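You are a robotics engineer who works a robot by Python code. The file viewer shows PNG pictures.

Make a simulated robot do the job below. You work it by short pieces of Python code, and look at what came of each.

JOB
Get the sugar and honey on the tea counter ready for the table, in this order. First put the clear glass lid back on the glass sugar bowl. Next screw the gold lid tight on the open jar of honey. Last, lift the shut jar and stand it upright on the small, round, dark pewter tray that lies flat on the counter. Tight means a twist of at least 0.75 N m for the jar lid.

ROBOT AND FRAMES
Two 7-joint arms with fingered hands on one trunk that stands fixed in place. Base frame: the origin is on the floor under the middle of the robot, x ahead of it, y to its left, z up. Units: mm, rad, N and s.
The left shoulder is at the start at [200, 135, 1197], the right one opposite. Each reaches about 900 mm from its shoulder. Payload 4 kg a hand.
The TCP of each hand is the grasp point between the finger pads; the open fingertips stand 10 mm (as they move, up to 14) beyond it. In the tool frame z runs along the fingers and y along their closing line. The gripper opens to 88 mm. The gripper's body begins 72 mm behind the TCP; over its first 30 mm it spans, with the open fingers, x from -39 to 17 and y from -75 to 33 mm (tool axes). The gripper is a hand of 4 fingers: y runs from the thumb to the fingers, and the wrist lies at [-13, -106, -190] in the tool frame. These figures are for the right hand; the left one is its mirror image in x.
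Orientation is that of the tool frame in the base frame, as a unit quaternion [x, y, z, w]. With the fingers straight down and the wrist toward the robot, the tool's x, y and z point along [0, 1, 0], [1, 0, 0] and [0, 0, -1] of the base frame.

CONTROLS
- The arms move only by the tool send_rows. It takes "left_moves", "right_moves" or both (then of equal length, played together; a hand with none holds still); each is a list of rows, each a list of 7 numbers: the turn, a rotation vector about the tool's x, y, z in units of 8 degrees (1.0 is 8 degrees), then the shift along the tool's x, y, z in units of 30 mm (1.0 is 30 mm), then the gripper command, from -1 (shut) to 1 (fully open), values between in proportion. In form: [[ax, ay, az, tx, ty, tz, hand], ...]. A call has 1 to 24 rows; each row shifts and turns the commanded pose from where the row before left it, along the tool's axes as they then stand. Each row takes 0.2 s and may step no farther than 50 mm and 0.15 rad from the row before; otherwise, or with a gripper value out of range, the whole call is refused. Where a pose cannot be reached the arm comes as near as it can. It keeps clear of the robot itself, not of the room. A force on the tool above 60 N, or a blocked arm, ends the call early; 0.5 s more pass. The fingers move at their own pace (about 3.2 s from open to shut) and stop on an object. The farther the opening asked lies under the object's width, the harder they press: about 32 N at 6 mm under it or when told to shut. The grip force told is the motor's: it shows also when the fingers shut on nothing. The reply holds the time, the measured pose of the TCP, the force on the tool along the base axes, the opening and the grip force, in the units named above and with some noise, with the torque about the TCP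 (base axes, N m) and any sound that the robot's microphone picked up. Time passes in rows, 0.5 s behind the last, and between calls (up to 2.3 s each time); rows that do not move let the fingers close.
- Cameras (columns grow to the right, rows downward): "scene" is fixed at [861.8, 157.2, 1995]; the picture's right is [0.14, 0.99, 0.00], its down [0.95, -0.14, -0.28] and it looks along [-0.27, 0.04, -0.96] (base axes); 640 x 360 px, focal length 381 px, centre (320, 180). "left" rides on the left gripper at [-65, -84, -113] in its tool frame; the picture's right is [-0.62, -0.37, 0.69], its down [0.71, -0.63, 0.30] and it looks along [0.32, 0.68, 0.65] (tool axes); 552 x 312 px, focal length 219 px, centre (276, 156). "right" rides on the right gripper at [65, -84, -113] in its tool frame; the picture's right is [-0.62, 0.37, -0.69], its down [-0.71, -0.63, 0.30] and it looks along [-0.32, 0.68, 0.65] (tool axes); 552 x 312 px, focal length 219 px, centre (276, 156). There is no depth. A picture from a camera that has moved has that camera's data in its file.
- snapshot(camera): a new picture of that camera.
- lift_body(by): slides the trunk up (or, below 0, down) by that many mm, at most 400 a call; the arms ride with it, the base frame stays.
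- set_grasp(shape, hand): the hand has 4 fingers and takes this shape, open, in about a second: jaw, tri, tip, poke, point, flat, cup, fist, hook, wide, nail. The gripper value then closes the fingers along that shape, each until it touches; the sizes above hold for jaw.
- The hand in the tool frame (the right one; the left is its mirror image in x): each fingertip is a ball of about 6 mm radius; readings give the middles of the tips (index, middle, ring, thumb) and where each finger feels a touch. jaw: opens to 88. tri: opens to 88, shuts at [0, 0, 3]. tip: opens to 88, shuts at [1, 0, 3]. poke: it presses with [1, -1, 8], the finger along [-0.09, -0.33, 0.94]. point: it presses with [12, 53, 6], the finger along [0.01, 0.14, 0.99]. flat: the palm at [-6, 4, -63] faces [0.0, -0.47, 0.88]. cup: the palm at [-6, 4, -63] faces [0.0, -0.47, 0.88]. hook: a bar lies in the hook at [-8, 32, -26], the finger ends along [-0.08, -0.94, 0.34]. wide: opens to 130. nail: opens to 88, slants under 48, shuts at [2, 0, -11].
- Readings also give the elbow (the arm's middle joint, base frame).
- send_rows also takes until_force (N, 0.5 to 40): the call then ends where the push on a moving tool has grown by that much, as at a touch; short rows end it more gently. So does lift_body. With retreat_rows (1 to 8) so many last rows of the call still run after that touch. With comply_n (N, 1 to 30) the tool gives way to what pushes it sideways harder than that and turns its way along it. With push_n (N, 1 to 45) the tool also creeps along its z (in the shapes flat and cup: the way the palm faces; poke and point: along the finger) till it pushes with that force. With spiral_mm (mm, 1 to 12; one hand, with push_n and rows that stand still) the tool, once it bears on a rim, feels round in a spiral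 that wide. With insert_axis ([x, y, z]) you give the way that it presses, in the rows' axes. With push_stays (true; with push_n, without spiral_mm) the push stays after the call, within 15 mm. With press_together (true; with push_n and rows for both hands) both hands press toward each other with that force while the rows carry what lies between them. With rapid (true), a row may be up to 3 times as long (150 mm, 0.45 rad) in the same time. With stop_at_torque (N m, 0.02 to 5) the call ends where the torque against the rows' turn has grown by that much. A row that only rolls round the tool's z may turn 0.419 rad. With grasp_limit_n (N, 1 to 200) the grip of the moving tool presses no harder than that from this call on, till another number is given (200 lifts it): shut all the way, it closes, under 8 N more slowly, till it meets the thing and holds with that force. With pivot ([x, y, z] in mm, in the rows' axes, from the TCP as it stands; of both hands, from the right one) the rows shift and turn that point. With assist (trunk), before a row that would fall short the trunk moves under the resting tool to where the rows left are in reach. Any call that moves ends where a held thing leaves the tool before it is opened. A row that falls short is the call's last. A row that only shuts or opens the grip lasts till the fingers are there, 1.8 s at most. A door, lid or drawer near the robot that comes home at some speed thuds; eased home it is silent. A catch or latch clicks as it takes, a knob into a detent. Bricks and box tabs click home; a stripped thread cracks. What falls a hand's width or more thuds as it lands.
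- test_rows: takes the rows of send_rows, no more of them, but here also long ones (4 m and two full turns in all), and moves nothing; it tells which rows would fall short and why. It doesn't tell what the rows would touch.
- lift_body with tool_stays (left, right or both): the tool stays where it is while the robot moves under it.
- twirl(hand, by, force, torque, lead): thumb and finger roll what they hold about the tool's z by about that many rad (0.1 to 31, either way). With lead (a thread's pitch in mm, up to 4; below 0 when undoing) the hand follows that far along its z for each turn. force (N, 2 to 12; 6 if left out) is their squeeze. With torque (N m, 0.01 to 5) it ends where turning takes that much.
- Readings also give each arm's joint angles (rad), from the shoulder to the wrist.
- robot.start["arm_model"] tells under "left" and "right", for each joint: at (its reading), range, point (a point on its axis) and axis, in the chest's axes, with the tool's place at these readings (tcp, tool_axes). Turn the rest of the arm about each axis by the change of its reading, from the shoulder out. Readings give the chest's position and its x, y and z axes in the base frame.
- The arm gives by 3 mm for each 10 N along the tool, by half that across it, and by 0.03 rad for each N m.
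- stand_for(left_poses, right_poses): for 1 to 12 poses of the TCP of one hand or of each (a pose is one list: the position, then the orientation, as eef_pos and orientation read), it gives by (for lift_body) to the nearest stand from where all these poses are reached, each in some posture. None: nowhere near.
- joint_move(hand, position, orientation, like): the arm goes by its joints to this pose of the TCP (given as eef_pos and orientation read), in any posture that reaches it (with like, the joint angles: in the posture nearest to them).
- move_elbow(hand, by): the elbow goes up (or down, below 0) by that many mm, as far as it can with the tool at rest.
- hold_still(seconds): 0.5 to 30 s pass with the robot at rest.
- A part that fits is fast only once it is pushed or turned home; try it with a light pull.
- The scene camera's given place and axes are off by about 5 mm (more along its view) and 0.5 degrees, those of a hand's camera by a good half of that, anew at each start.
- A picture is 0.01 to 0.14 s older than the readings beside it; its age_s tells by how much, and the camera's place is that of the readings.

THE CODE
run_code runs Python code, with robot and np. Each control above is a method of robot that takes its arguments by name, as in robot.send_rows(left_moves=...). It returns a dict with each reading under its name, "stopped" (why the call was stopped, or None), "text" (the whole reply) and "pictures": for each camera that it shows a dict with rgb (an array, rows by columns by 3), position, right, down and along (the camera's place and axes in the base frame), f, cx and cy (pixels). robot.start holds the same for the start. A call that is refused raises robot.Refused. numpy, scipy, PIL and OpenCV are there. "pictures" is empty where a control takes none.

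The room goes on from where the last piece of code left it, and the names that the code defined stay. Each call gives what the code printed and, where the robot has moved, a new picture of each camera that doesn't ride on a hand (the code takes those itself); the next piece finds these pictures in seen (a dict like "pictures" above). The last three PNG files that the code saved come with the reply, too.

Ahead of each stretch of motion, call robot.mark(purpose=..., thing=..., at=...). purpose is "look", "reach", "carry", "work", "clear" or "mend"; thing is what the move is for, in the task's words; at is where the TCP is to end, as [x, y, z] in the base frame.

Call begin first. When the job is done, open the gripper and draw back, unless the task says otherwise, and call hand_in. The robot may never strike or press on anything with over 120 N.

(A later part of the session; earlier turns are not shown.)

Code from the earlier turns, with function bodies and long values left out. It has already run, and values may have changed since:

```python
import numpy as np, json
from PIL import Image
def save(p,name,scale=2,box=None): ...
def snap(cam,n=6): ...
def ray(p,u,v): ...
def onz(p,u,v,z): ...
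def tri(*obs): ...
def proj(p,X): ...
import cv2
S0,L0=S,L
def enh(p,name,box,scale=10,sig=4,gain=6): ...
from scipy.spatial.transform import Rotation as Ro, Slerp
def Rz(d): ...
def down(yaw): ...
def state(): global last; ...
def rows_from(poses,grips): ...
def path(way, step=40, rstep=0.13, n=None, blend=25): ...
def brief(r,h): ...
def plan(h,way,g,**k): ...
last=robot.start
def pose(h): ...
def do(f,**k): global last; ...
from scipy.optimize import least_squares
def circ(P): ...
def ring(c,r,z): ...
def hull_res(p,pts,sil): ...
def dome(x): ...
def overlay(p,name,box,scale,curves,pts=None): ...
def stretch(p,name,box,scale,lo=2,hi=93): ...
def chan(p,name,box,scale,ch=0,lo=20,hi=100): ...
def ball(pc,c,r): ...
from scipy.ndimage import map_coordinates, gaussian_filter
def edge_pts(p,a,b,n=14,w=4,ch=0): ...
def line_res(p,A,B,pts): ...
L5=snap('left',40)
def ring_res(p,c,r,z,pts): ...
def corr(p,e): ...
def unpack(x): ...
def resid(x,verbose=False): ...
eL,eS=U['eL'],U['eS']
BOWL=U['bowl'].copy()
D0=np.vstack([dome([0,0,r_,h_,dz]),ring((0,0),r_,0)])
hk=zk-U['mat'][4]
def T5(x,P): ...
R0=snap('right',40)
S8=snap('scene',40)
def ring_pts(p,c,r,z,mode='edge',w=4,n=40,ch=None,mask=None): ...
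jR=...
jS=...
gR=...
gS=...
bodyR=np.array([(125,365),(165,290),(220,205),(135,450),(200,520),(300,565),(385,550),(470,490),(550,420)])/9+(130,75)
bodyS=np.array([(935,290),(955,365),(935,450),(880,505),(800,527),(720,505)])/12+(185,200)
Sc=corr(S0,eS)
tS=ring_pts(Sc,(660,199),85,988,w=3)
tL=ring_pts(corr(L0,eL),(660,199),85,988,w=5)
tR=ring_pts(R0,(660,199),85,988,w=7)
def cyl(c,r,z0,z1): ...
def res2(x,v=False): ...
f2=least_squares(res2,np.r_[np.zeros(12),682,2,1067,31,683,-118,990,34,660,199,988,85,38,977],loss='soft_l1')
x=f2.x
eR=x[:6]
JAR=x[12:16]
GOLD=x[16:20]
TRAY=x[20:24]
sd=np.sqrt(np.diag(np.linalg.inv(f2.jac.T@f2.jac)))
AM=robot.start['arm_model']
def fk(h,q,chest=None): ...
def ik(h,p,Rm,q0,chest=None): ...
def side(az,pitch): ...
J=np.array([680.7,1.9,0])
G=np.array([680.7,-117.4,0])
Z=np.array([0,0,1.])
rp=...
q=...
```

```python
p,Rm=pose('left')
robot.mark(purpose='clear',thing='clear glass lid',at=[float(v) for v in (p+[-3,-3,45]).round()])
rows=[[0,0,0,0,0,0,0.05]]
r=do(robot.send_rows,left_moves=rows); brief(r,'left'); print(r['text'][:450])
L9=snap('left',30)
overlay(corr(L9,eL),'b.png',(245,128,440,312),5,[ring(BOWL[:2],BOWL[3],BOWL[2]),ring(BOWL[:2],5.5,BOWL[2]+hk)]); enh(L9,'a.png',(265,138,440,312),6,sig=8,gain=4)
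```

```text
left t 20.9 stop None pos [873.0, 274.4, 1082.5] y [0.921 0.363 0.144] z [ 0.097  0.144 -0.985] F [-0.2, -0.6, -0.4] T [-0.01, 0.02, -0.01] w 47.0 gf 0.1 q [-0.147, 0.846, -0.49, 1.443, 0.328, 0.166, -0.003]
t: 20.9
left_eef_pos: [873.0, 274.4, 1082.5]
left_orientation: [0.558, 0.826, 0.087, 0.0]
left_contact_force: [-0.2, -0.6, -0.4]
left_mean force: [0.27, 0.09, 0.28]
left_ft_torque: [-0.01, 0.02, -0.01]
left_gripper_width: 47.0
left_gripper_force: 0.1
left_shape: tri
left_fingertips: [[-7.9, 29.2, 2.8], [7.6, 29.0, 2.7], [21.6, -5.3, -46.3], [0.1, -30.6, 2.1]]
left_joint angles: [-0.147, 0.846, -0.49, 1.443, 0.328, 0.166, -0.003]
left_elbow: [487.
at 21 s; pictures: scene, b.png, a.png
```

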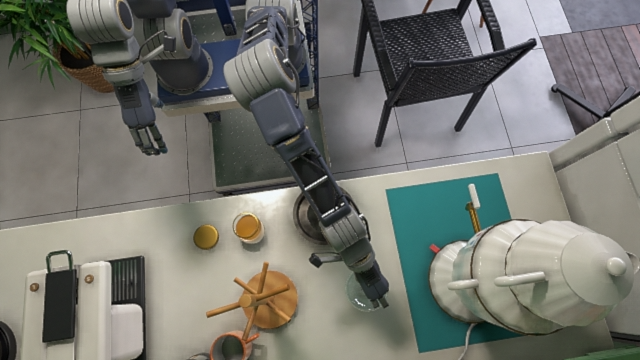

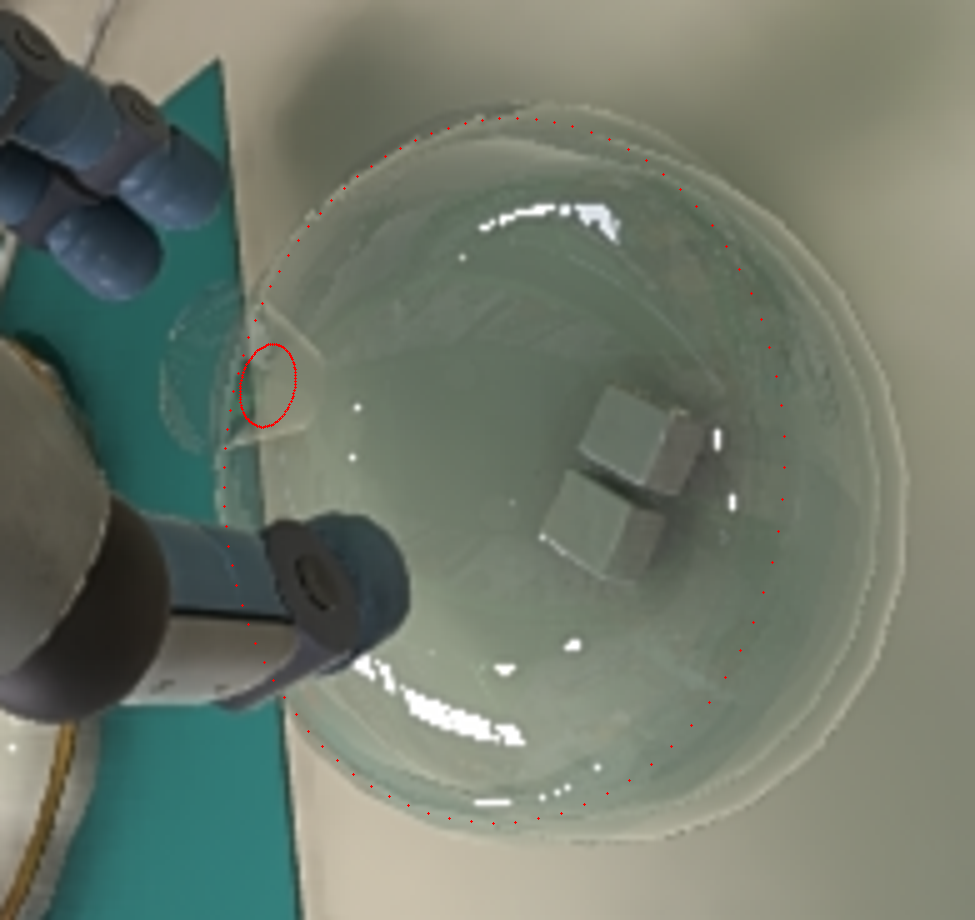

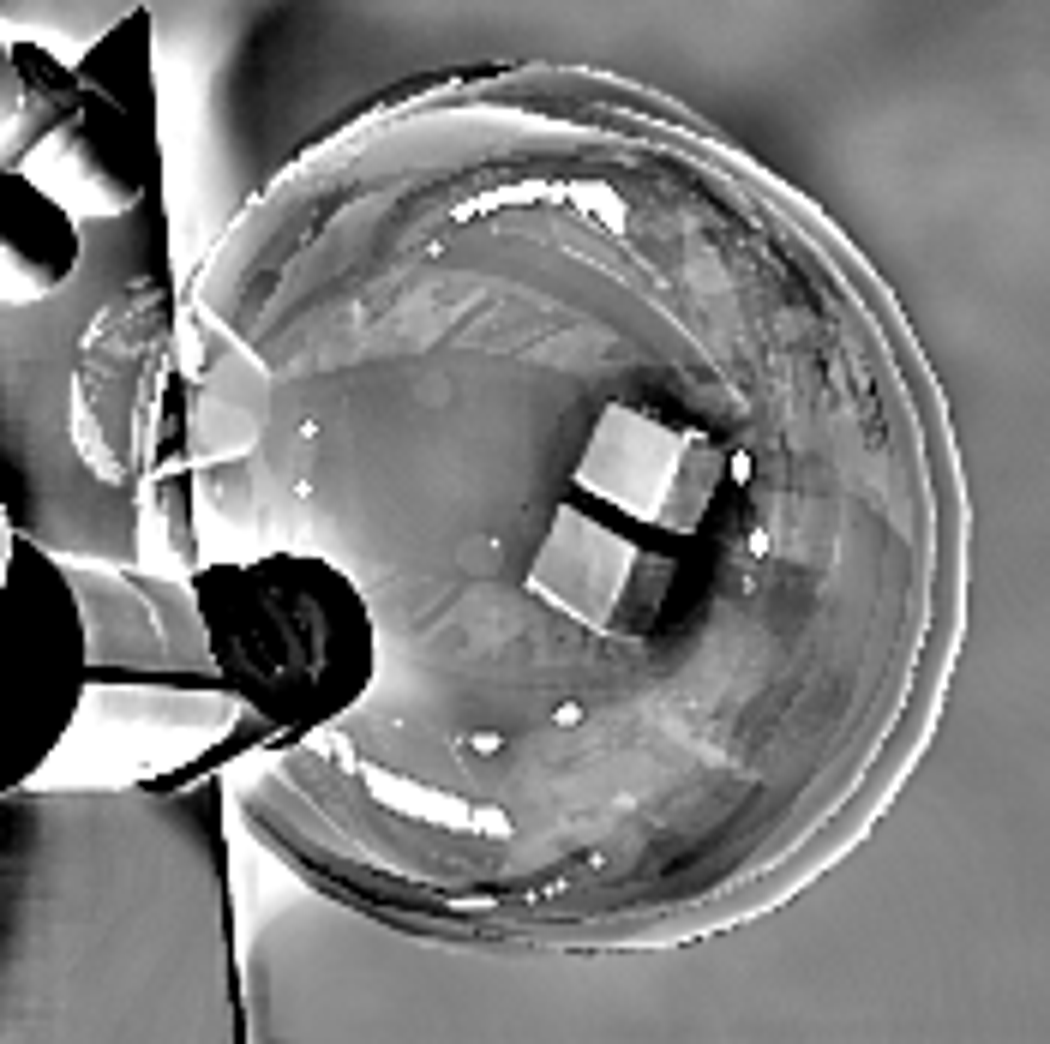

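```python
sil9=np.array([(182,290),(222,220),(290,150),(360,103),(440,72),(530,60),(600,70),(670,100),(715,128),(135,500),(142,420),(235,805),(290,862),(370,915),(450,942)])/6+(265,138)
q=corr(L9,eL); stem=np.array([265+228/6,138+402/6])
f9=least_squares(lambda x:np.r_[hull_res(q,T5(x,D0),sil9)/.6,(proj(q,T5(x,[0,0,hk]))-stem)/2,x[3:]/8],[871,273,1040,0,0]); print(f9.x.round(1),f9.fun.round(1))
bb9=np.array([(780,175),(860,260),(925,370),(965,480),(970,600),(940,720),(870,835),(780,912),(670,948)])/6+(265,138)
bb5=np.array([(830,205),(905,278),(955,385),(967,485),(945,595),(890,715),(800,812),(690,880),(570,925),(440,935),(320,910)])/8+(300,62)
def belly(c,r,z0,h): return np.vstack([ring(c,r*np.cos(a),z0+h*np.sin(a)) for a in np.linspace(-1.5,0.3,22)])
fb=least_squares(lambda x:np.r_[hull_res(corr(L5,eL),belly(BOWL[:2],*x[:3]),bb5),hull_res(q,belly(x[3:],*x[:3]),bb9)],[52,1020,42,871,273]); print('bowl now',fb.x.round(1),fb.fun.round(1))
RL=side(-65,10); GL=J+1023*Z+3*RL[:,2]
p,Rm=pose('left')
preL=GL-75*RL[:,2]+12*Z
mid=Slerp([0,1],Ro.from_matrix([Rm,RL]))(0.5).as_matrix()
lrows=plan('left',[(p+[-4,-5,42],Rm),([735,215,1115],mid),(preL,RL)],1,step=28,rstep=0.125,blend=14)
n=len(lrows); preR=G+[0,-12,1045]
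rrows=plan('right',[(preR,down(100))],1,n=n)
print(n,preL,np.abs(np.array(rrows)).max(0),robot.test_rows(left_moves=lrows,right_moves=rrows)['text'])
```

```text
[ 870.5  269.7 1035.4    1.     0. ] [ 0.4  0.6 -0.4 -0.8 -0.7  0.3  0.6  0.  -0.1  0.1  0.2 -0.3 -0.5 -0.1  0.3  1.3 -0.2  0.1  0. ]
bowl now [  53.  1013.9   30.   871.2  274.3] [-0.1  0.   0.1  0.3  0.   0.5  0.1 -0.5 -0.3 -0.3 -0.   1.  -0.5 -0.9  0.1  0.3  0.   0.1  0.4 -0.4]
16 [ 650.73376267   66.16280334 1047.50266879] [0.00009611 0.00109851 0.84459428 0.39786378 0.38343837 0.57305193 1.        ] every row is in reach
left fingertips at the last pose, as now bent (base frame): [[678.0, 74.0, 1054.0], [676.0, 76.0, 1039.0], [623.0, 108.0, 1034.0], [624.0, 50.0, 1047.0]]
right fingertips at the last pose, as now bent (base frame): [[665.0, -83.0, 1043.0], [679.0, -79.0, 1042.0], [693.0, -77.0, 1045.0], [687.0, -179.0, 1044.0]]
at 21 s; pictures: scene
```

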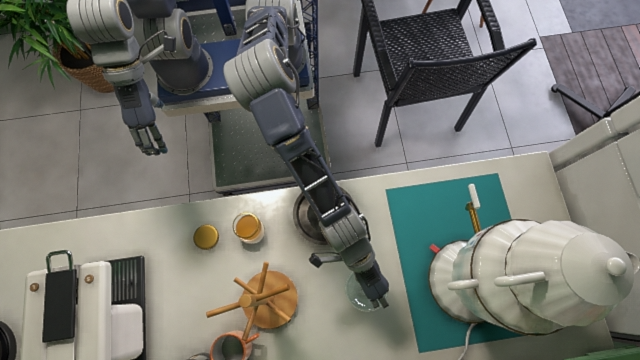

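```python
robot.mark(purpose='reach',thing='open jar of honey and gold lid',at=[float(v) for v in GL.round()])
r=do(robot.send_rows,left_moves=lrows,right_moves=rrows); brief(r,'left'); brief(r,'right'); print(r['left_elbow'],r['right_elbow'],r['chest position'])
if r['stopped'] is None:
    r=do(robot.set_grasp,shape='jaw',hand='left'); print(r['left_fingertips'])
L10=snap('left',30); R10=snap('right',30); S10=snap('scene',30); PL10=pose('left'); PR10=pose('right'); tipsR10=np.array(last['right_fingertips'])
save(L10,'a.png',2); save(R10,'b.png',2); enh(S10,'c.png',(335,255,405,325),12,sig=8,gain=3)
```

```text
left t 25.2 stop None pos [647.9, 64.2, 1046.3] y [ 0.908  0.42  -0.001] z [ 0.413 -0.894 -0.172] F [0.4, -0.2, -0.3] T [-0.01, 0.0, -0.05] w 82.1 gf 0.1 q [1.332, 1.74, 1.175, 2.442, -0.339, -0.677, -0.089]
right t 25.2 stop None pos [679.4, -128.6, 1045.5] y [-0.175  0.985  0.   ] z [-0.004 -0.    -1.   ] F [0.6, 0.3, 0.0] T [-0.03, 0.01, 0.0] w 87.7 gf 0.0 q [-0.14, 0.789, -0.485, 1.637, 0.949, 1.323, -2.527]
[315.4, 470.1, 1124.8] [479.5, -112.4, 1426.9] [201.8, -0.3, 1195.5]
[[-5.2, 49.8, 2.5], [8.4, 49.4, 2.3], [22.9, 44.3, 1.0], [0.5, -50.1, 0.9]]
at 26 s; pictures: scene, a.png, b.png, c.png
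```

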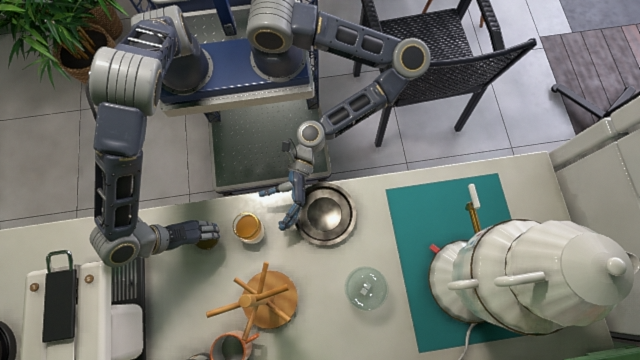

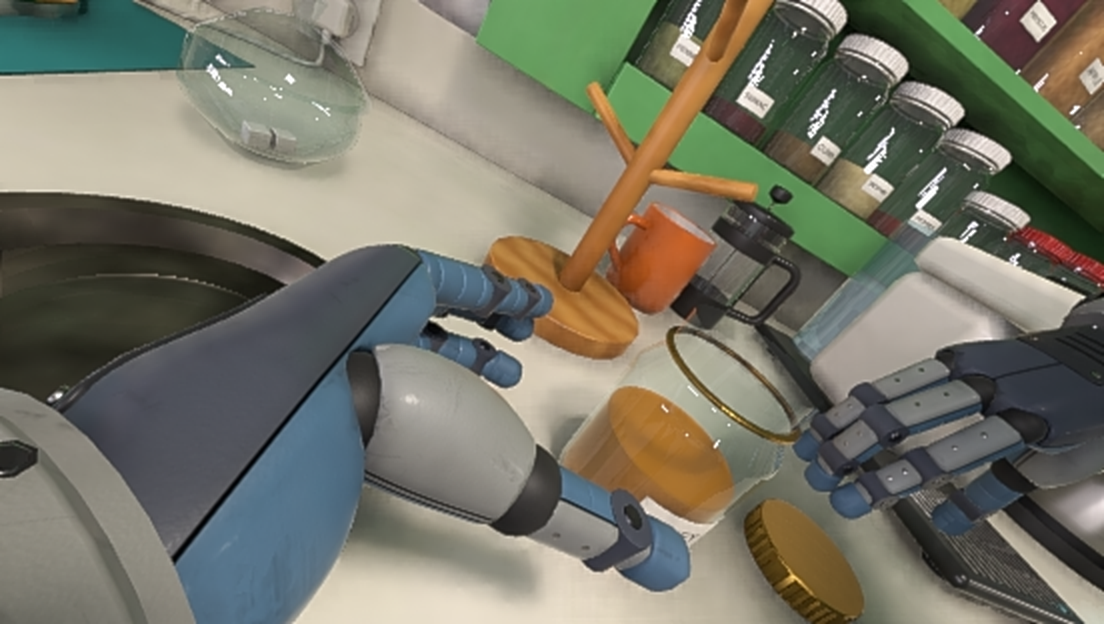

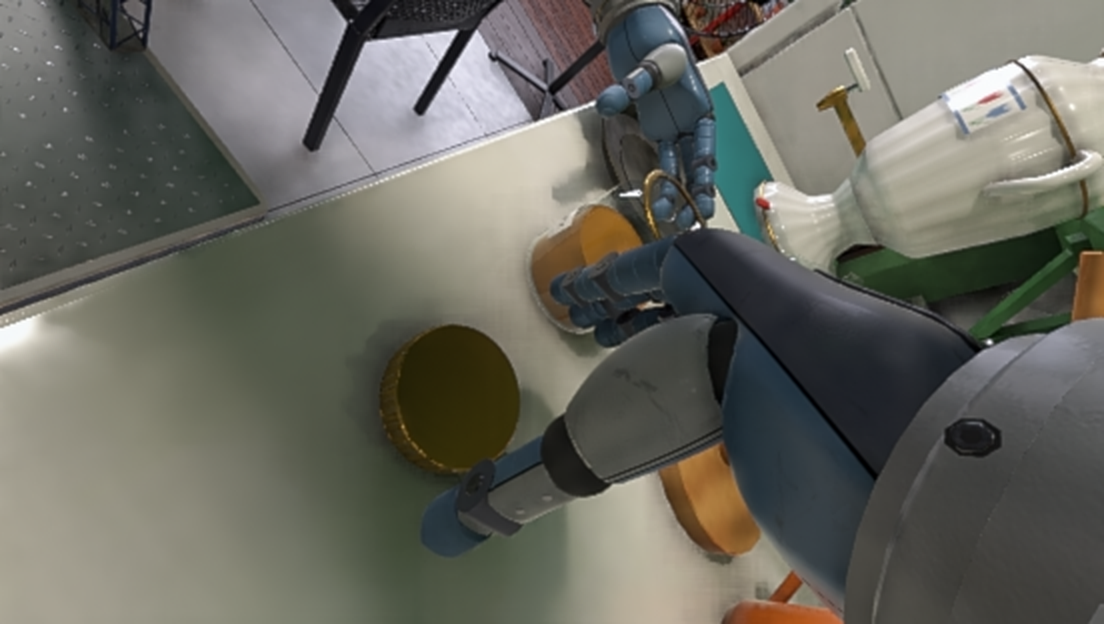

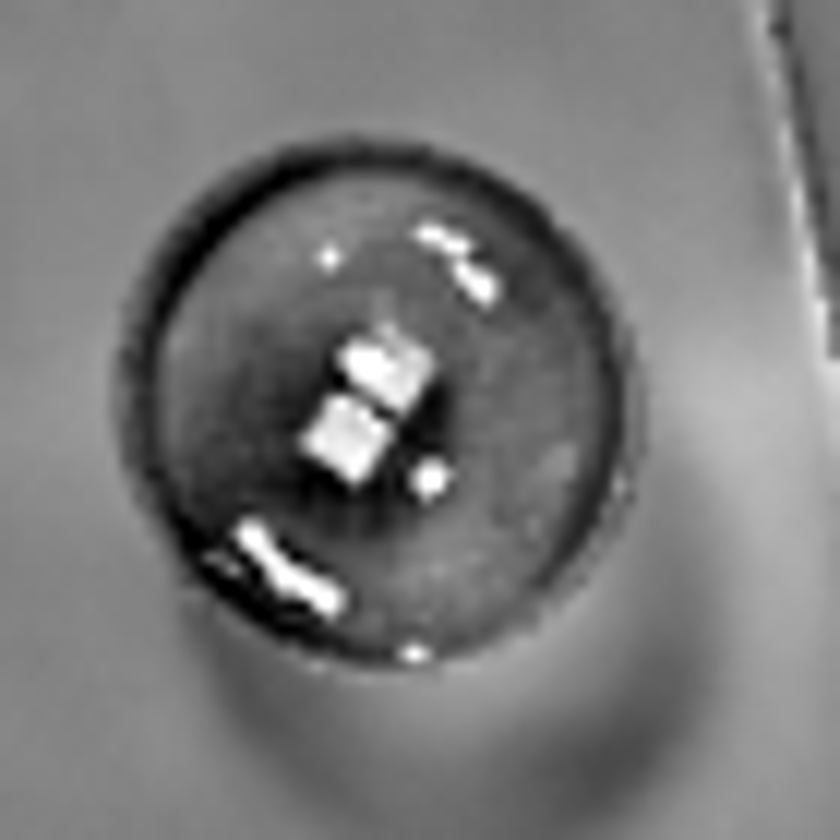

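```python
def rectify(p,target,f=1800,W=900,H=800):
    a=np.array(target,float)-p['position'];a/=np.linalg.norm(a); rt=np.cross(a,Z);rt/=np.linalg.norm(rt);dn=np.cross(a,rt)
    u,v=np.meshgrid(np.arange(W)+.5-W/2,np.arange(H)+.5-H/2)
    X=p['position']+100*(a+u[...,None]/f*rt+v[...,None]/f*dn); uv=(proj(p,X)-.5).astype(np.float32)
    img=cv2.remap(np.asarray(p['rgb'],np.float32),uv[...,0],uv[...,1],cv2.INTER_CUBIC)
    return dict(rgb=np.clip(img,0,255),position=p['position'],right=rt,down=dn,along=a,f=f,cx=W/2,cy=H/2)
L10=snap('left',60)
V=rectify(corr(L10,eL),[871,273,1030],2200); save(V,'a.png',1)
g=np.log(V['rgb'].mean(-1)+15); Image.fromarray(np.clip(128+700*(g-gaussian_filter(g,25)),0,255).astype(np.uint8)).save('b.png')
overlay(V,'c.png',(0,0,900,800),1,[ring((870.5,269.7),51.4,1037),ring(BOWL[:2],53,1014),np.array([[871,273,z] for z in range(980,1100,5)])])
```

```text
at 26 s; pictures: a.png, b.png, c.png
```

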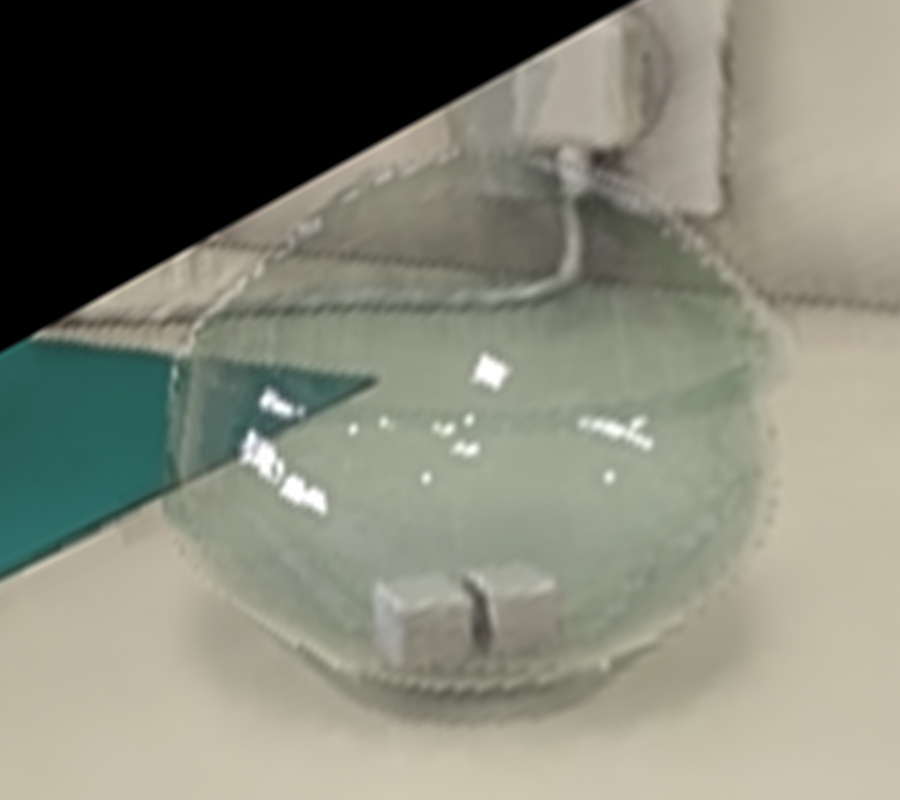

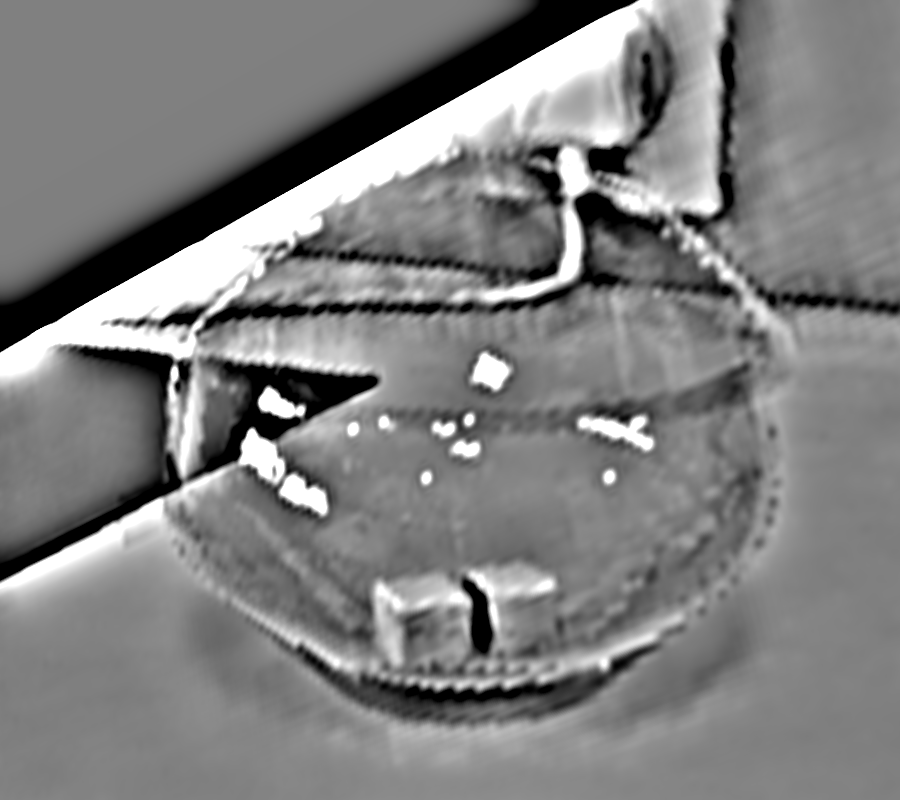

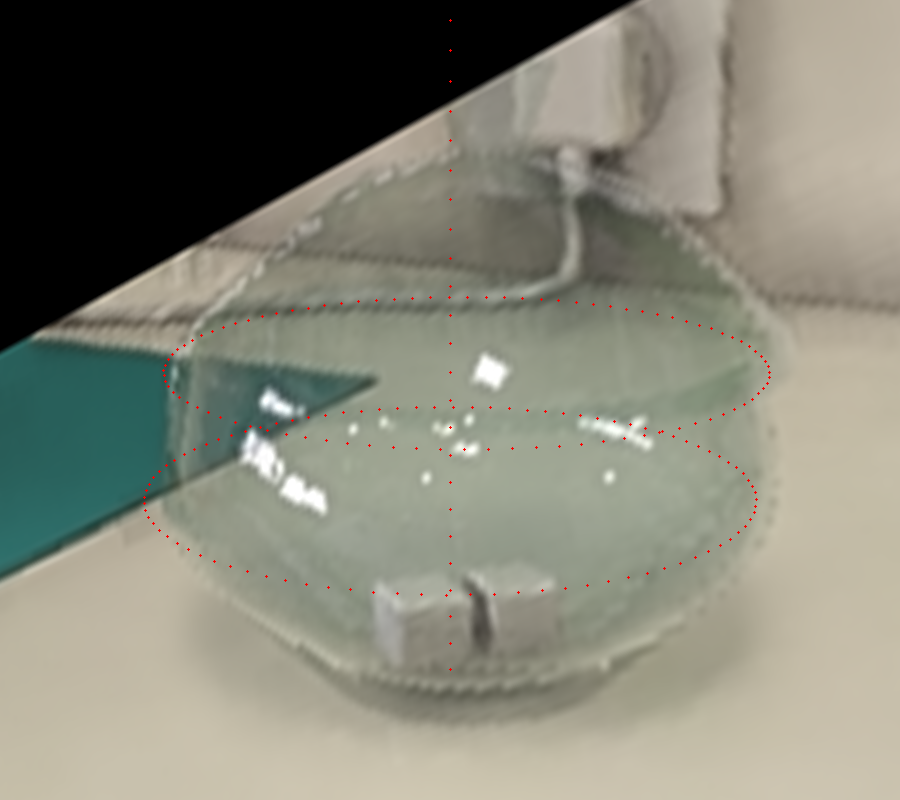

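```python
R10=snap('right',50)
Rk=down(22); knob=np.array([870.5,270.5,1082.]); tk=knob-Rk@np.array([1.0,-2.5,0])
robot.mark(purpose='mend',thing='clear glass lid',at=[float(v) for v in tk.round()])
p,Rm=pose('left'); mid=Slerp([0,1],Ro.from_matrix([Rm,Rk]))(0.5).as_matrix()
rows=plan('left',[([735,215,1115],mid),(tk+[-2,0,48],Rk),(tk+[0,0,20],Rk)],0.05,step=30,rstep=0.135,blend=12)
print(len(rows),robot.test_rows(left_moves=rows)['text'])
r=do(robot.send_rows,left_moves=rows); brief(r,'left')
rows=plan('left',[(tk,Rk)],0.05,n=3)
r=do(robot.send_rows,left_moves=rows,until_force=2.5); brief(r,'left'); print(tk,r['left_fingertips'])
L11=snap('left',40); P11=pose('left')
overlay(corr(L11,eL),'b.png',(245,128,440,312),5,[ring(f9.x[:2],51.4,f9.x[2]),ring(f9.x[:2],5.5,f9.x[2]+hk)]); enh(L11,'a.png',(265,138,440,312),6,sig=8,gain=4)
```

```text
14 every row is in reach
left fingertips at the last pose, as now bent (base frame): [[922.0, 286.0, 1101.0], [917.0, 299.0, 1100.0], [907.0, 310.0, 1102.0], [828.0, 253.0, 1102.0]]
left t 29.4 stop None pos [874.2, 271.8, 1101.8] y [ 0.926  0.377 -0.003] z [-0.002 -0.003 -1.   ] F [-0.8, -0.2, 0.0] T [0.0, 0.02, 0.01] w 45.7 gf 0.1 q [0.089, 0.805, -0.175, 1.293, -0.005, 0.417, 0.223]
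left t 30.7 stop None pos [874.5, 271.2, 1082.6] y [0.929 0.371 0.001] z [-0.001  0.006 -1.   ] F [-0.3, 0.0, -0.8] T [-0.03, -0.02, -0.01] w 45.7 gf 0.2 q [0.086, 0.829, -0.178, 1.316, -0.01, 0.368, 0.223]
[ 873.19256623  270.50933263 1082.        ] [[-5.1, 28.2, 3.9], [8.7, 29.1, 2.9], [23.3, 29.1, 1.2], [-0.6, -29.1, 2.2]]
at 31 s; pictures: scene, b.png, a.png
```

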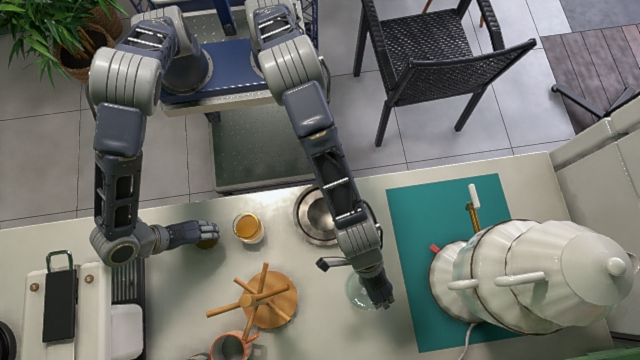

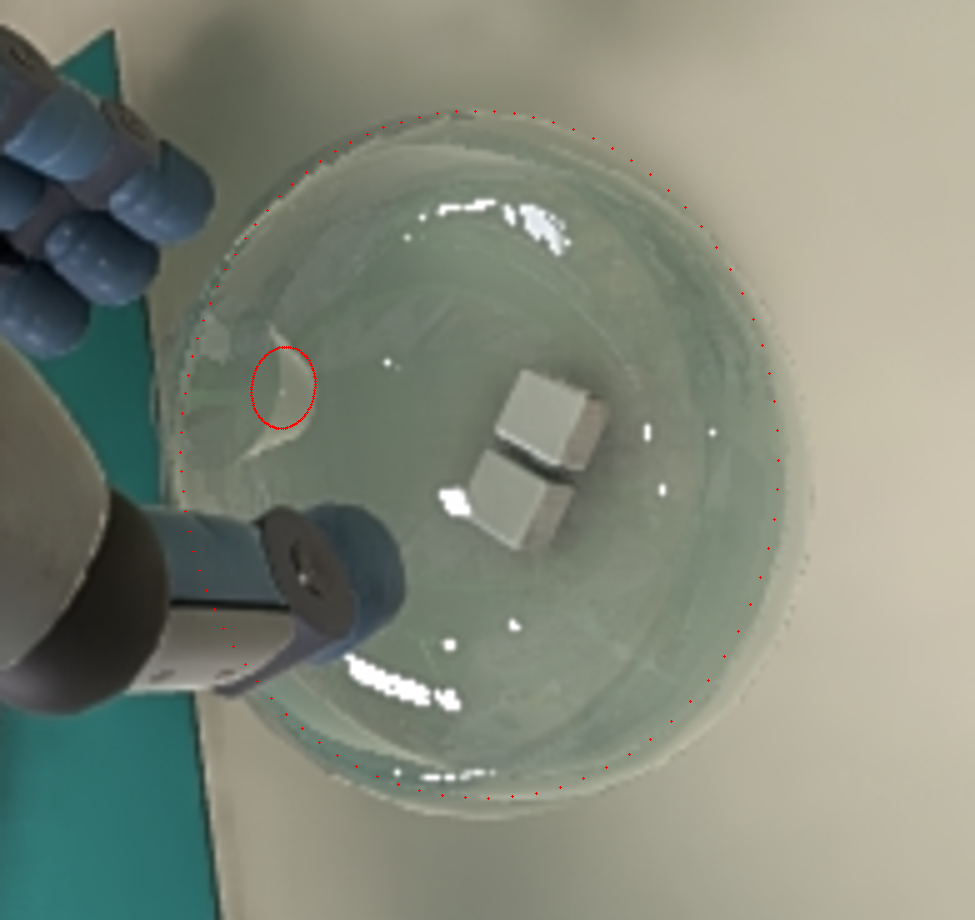

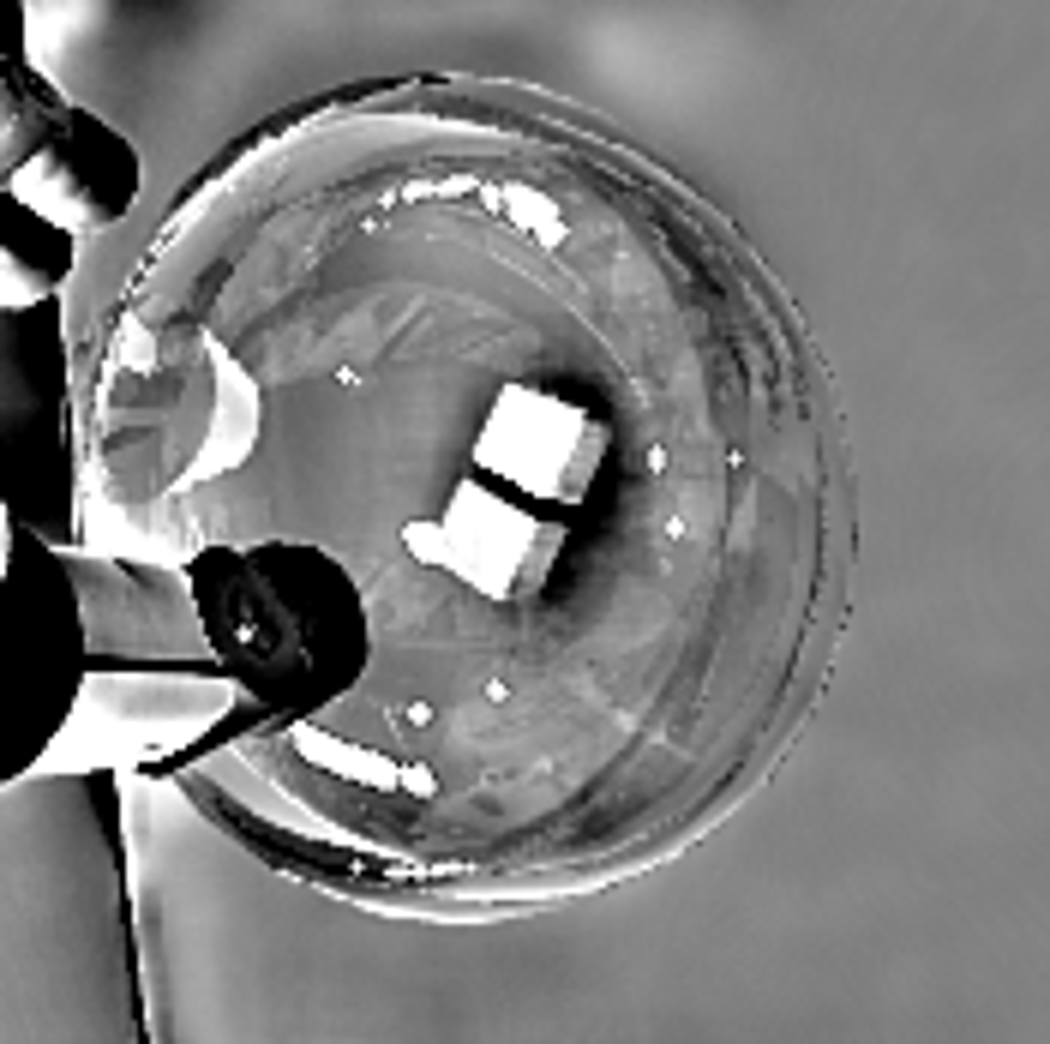

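```python
q=corr(L11,eL)
sil11=np.array([(70,450),(85,350),(125,280),(180,195),(260,120),(350,82),(440,70),(520,82),(600,115),(175,780),(250,855),(340,905),(440,927),(530,918)])/6+(265,138)
rin11=np.array([(340,117),(420,113),(500,128),(620,215),(680,320),(720,450),(712,570),(665,690),(590,785),(490,850),(400,852),(310,815),(245,760)])/6+(265,138)
def fitlid(q,sil,stem):
    f=least_squares(lambda x:np.r_[hull_res(q,T5(x,D0),sil)/.6,(proj(q,T5(x,[0,0,hk]))-stem)/2,x[3:]/8],[871,273,1040,0,0]); print('lid',f.x.round(1),f.fun.round(1)); return f.x
l11=fitlid(q,sil11,np.array([265+215/6,138+412/6]))
for z in (1036,1039): print(z,circ(np.array([onz(q,u,v,z) for u,v in rin11])),circ(np.array([onz(q,u,v,z+1.5) for u,v in sil11])))
r=do(robot.send_rows,left_moves=[[0,0,0,0,0,0,-1]]*2,grasp_limit_n=8); brief(r,'left'); print(r['text'][:520])
L12=snap('left',40); P12=pose('left')
overlay(corr(L12,eL),'b.png',(265,138,440,312),6,[],np.vstack([sil11,rin11])); enh(L12,'a.png',(265,138,440,312),6,sig=8,gain=4)
```

```text
lid [ 868.1  268.7 1037.3   -0.3   -0.3] [ 0.7  1.6 -1.5 -1.   0.5  0.2  0.4 -0.1 -0.5 -0.8 -0.3  0.   0.5  0.   0.3  0.8 -0.  -0. ]
1036 (array([871.2, 273. ]), np.float64(46.0), np.float64(1.08)) (array([869.9, 272. ]), np.float64(52.8), np.float64(0.68))
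1039 (array([870.3, 271.3]), np.float64(45.1), np.float64(1.05)) (array([869. , 270.2]), np.float64(51.8), np.float64(0.67))
left t 33.1 stop None pos [874.6, 271.1, 1082.8] y [0.929 0.371 0.001] z [-0.001  0.006 -1.   ] F [0.5, -0.1, -0.3] T [0.02, -0.04, 0.0] w 7.0 gf 5.6 q [0.084, 0.829, -0.178, 1.318, -0.01, 0.367, 0.225]
t: 33.1
left_eef_pos: [874.6, 271.1, 1082.8]
left_orientation: [0.561, 0.828, 0.002, -0.002]
left_contact_force: [0.5, -0.1, -0.3]
left_mean force: [-0.18, 0.1, -0.2]
left_ft_torque: [0.02, -0.04, 0.0]
left_gripper_width: 7.0
left_gripper_force: 5.6
left_shape: jaw
left_fingertips: [[-5.5, 10.4, 4.0], [9.0, 5.8, 3.3], [22.9, 1.5, 0.1], [-0.1, -12.6, 3.1]]
left_touch: [[-4.2, 7.1, 3.4], [4.6, 3.9, 4.4], -, [-0.5, -9.5, 0.3]]
left_joint angles: [0.084, 0.829, -0.178, 1.318, -0.01, 0.367, 0.225]
left_elbow: [490.4, 16
at 33 s; pictures: scene, b.png, a.png
```

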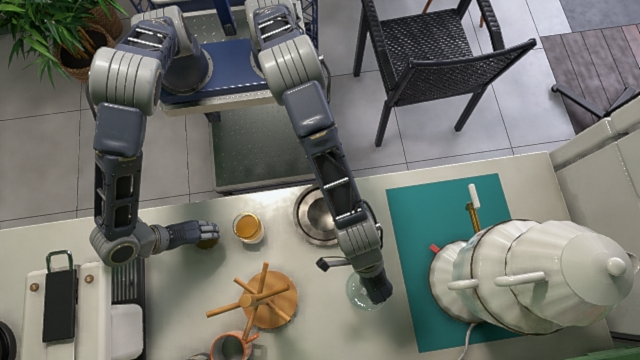

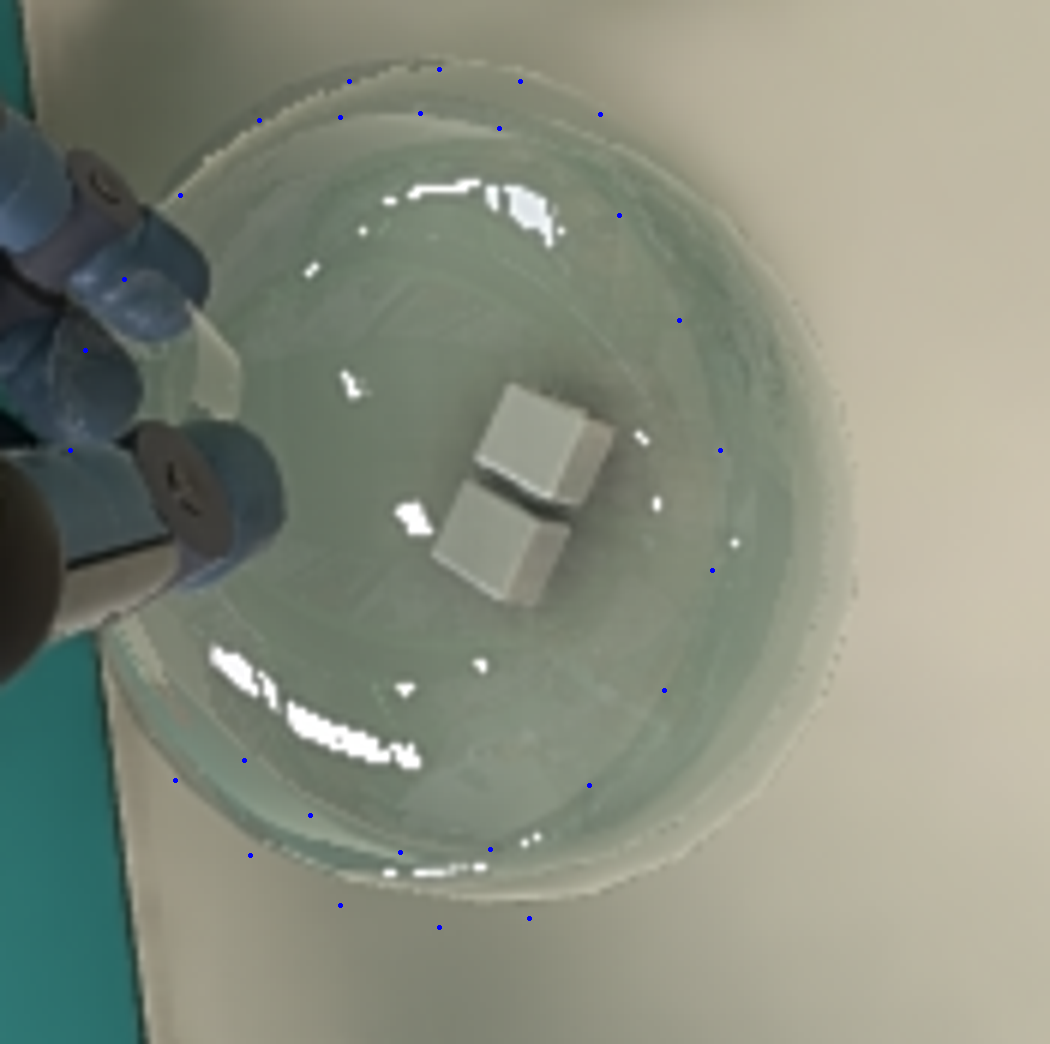

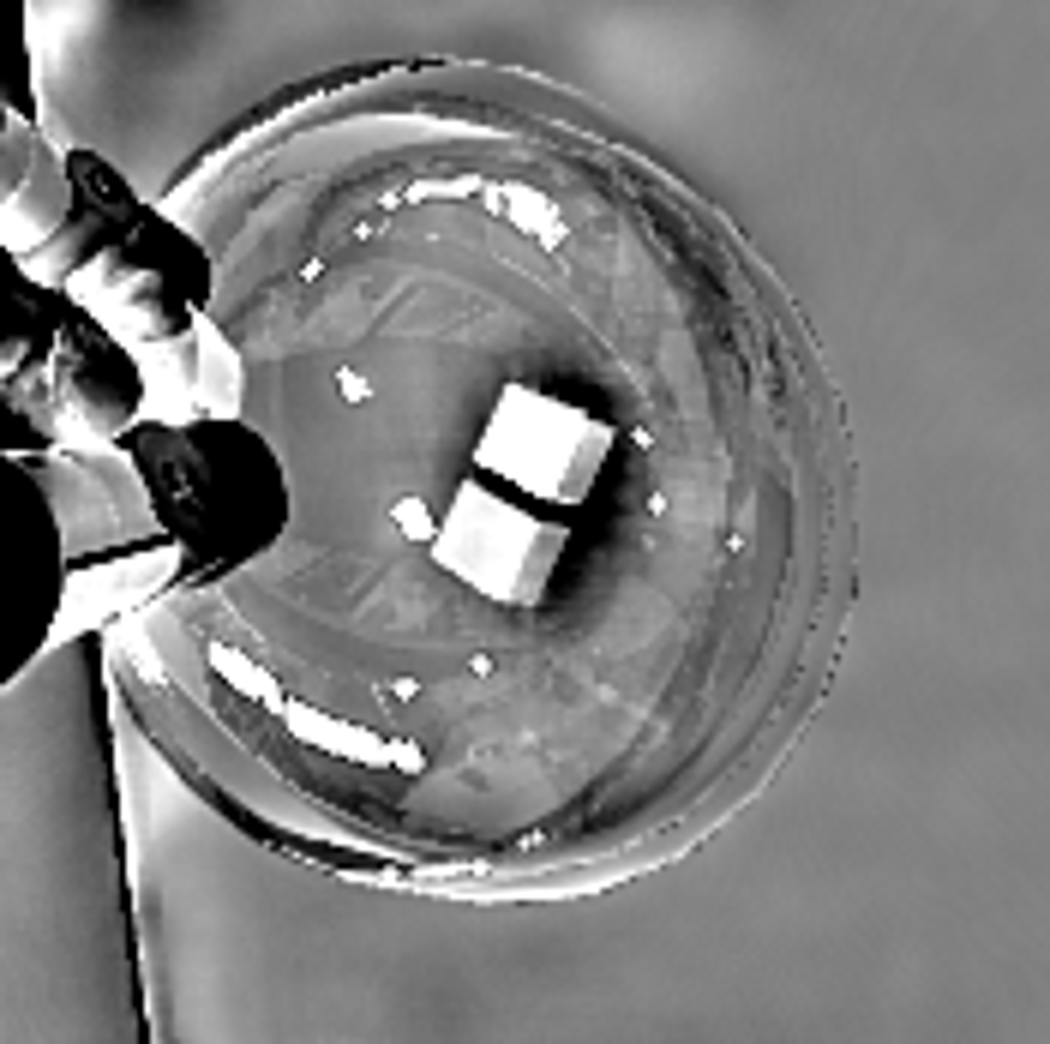

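```python
near11=np.array([(815,560),(795,660),(745,770)])/6+(265,138)
sil12=np.array([(160,195),(210,138),(280,92),(360,62),(440,56),(520,66),(600,102),(103,660),(140,740),(200,808),(270,858),(340,886)])/6+(265,138)
near12=np.array([(792,520),(775,610),(735,700)])/6+(265,138)
q=corr(L11,eL)
a=fitlid(q,np.vstack([sil11[3:],near11]),np.array([265+215/6,138+412/6]))
b=fitlid(q,np.vstack([sil12,near12]),np.array([265+198/6,138+385/6]))
print((b-a).round(1))
for s in (np.vstack([sil11[3:],near11]),np.vstack([sil12,near12])): print(circ(np.array([onz(q,u,v,1040) for u,v in s])))
print(onz(q,265+215/6,138+412/6,1072),onz(q,265+198/6,138+385/6,1072))
S12=snap('scene',40); enh(S12,'c.png',(335,255,405,325),12,sig=8,gain=3); enh(S0,'b.png',(335,255,405,325),12,sig=8,gain=3)
V=rectify(corr(L12,eL),[871,273,1038],1600,900,900); g=np.log(V['rgb'].mean(-1)+15); Image.fromarray(np.clip(128+900*(g-gaussian_filter(g,25)),0,255).astype(np.uint8)).save('a.png')
```

```text
lid [ 868.1  268.8 1037.6   -2.6    0. ] [-0.3  0.6 -0.   0.1 -0.1 -0.2 -0.1 -0.1 -0.1  0.3 -0.  -0.4 -0.2  0.6 -0.7  1.  -0.3  0. ]
lid [ 871.2  269.5 1038.9   -2.1    2.3] [-0.2  0.6  0.1  0.1 -0.5  0.2  0.1 -0.9  0.5  0.2  0.2  0.1  0.   0.2 -0.5 -0.7  0.  -0.3  0.3]
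[3.  0.7 1.3 0.5 2.3]
(array([868.7, 269.3]), np.float64(51.9), np.float64(0.36))
(array([871.6, 271. ]), np.float64(52.3), np.float64(0.23))
[ 869.22540755  269.20166612 1072.        ] [ 872.95278123  270.87795055 1072.        ]
at 33 s; pictures: c.png, b.png, a.png
```

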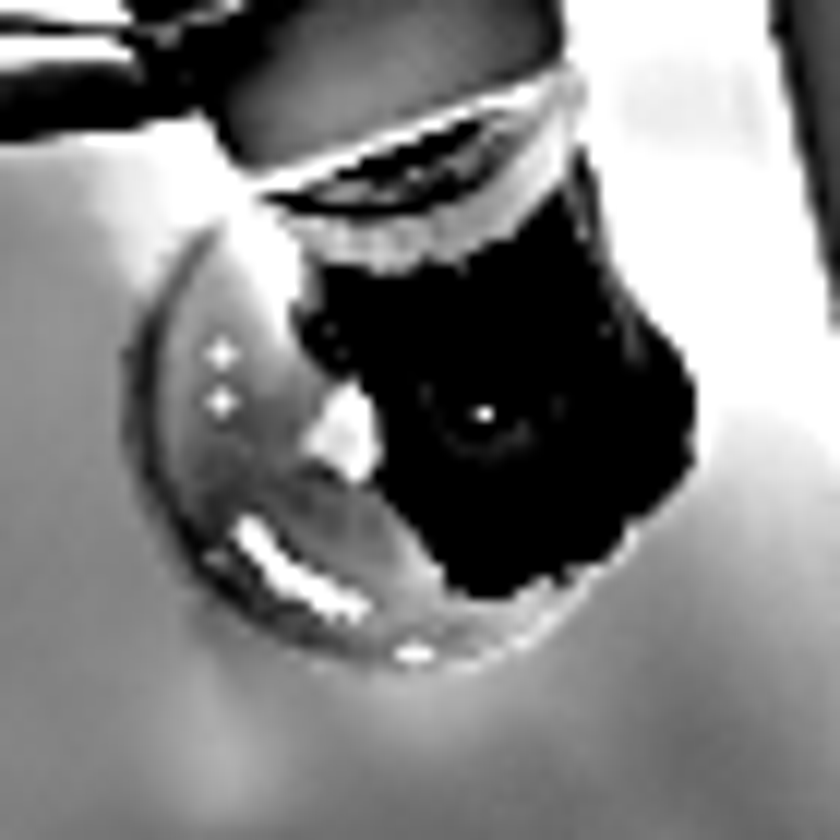

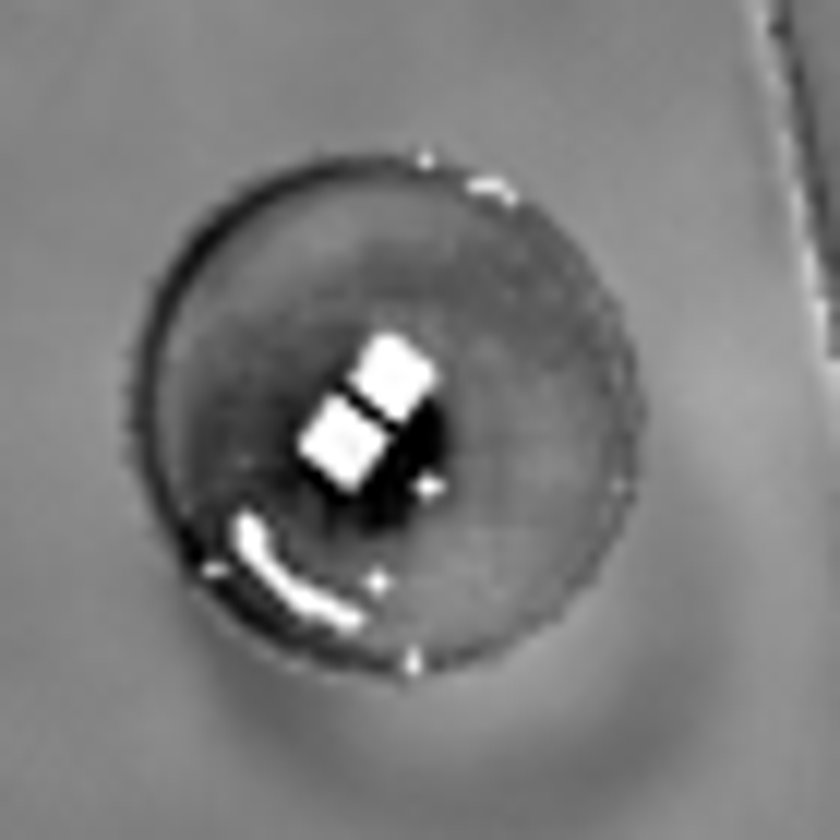

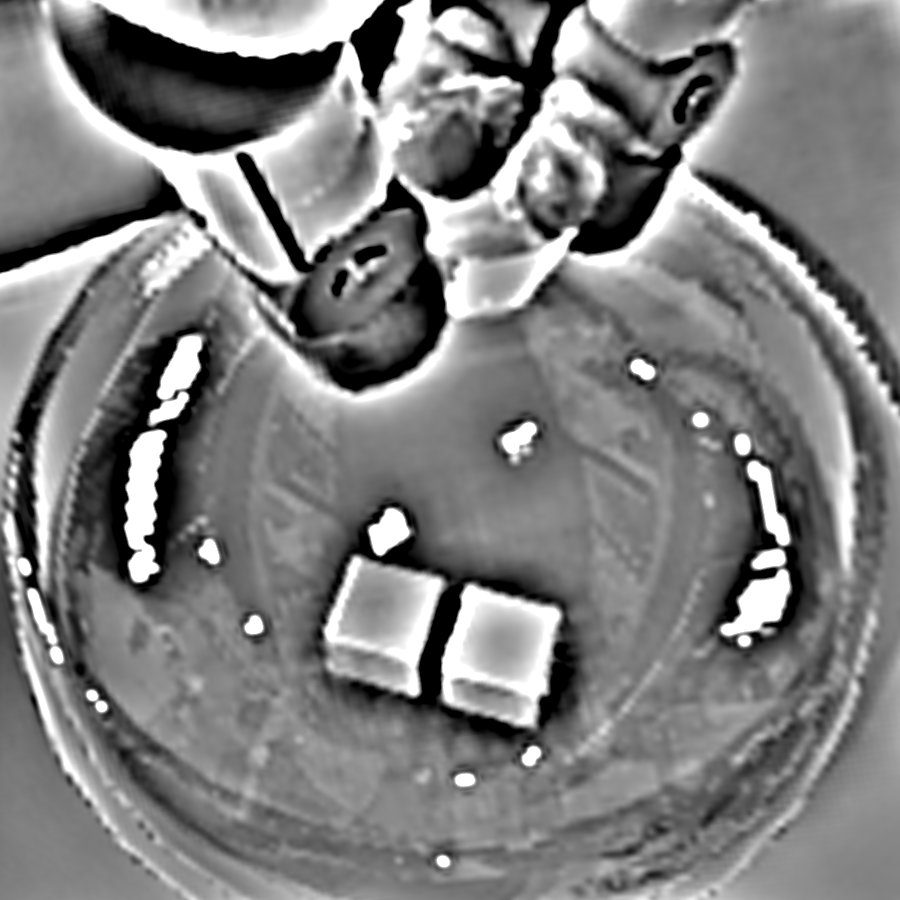

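```python
p,Rm=pose('left')
ps=[(p+np.array(d),Rm) for d in ([0,0,0],[0,0.5,1.8],[-0.7,2.8,1.8],[-0.7,2.8,0.4],[-0.7,2.8,-0.8])]
r=do(robot.send_rows,left_moves=rows_from(ps,[-1]*4)); brief(r,'left'); print(r['left_fingertips'])
L13=snap('left',40); P13=pose('left'); S13=snap('scene',40)
def rect_enh(p,name,tgt=[871,273,1038],f=1450):
    V=rectify(p,tgt,f,1000,1000); g=np.log(V['rgb'].mean(-1)+15); Image.fromarray(np.clip(128+900*(g-gaussian_filter(g,25)),0,255).astype(np.uint8)).save(name)
enh(L13,'a.png',(265,138,440,312),6,sig=8,gain=4); rect_enh(corr(L13,eL),'b.png'); enh(S13,'c.png',(335,255,405,325),12,sig=8,gain=3)
```

```text
left t 34.1 stop None pos [872.5, 274.9, 1083.3] y [0.929 0.371 0.001] z [-0.001  0.006 -1.   ] F [-1.0, -2.0, 0.1] T [0.02, -0.04, -0.05] w 7.2 gf 5.3 q [0.093, 0.827, -0.173, 1.318, -0.01, 0.367, 0.218]
[[-5.5, 10.4, 4.0], [9.0, 5.8, 3.3], [22.9, 1.5, 0.1], [-0.1, -12.6, 3.1]]
at 34 s; pictures: scene, a.png, b.png, c.png
```

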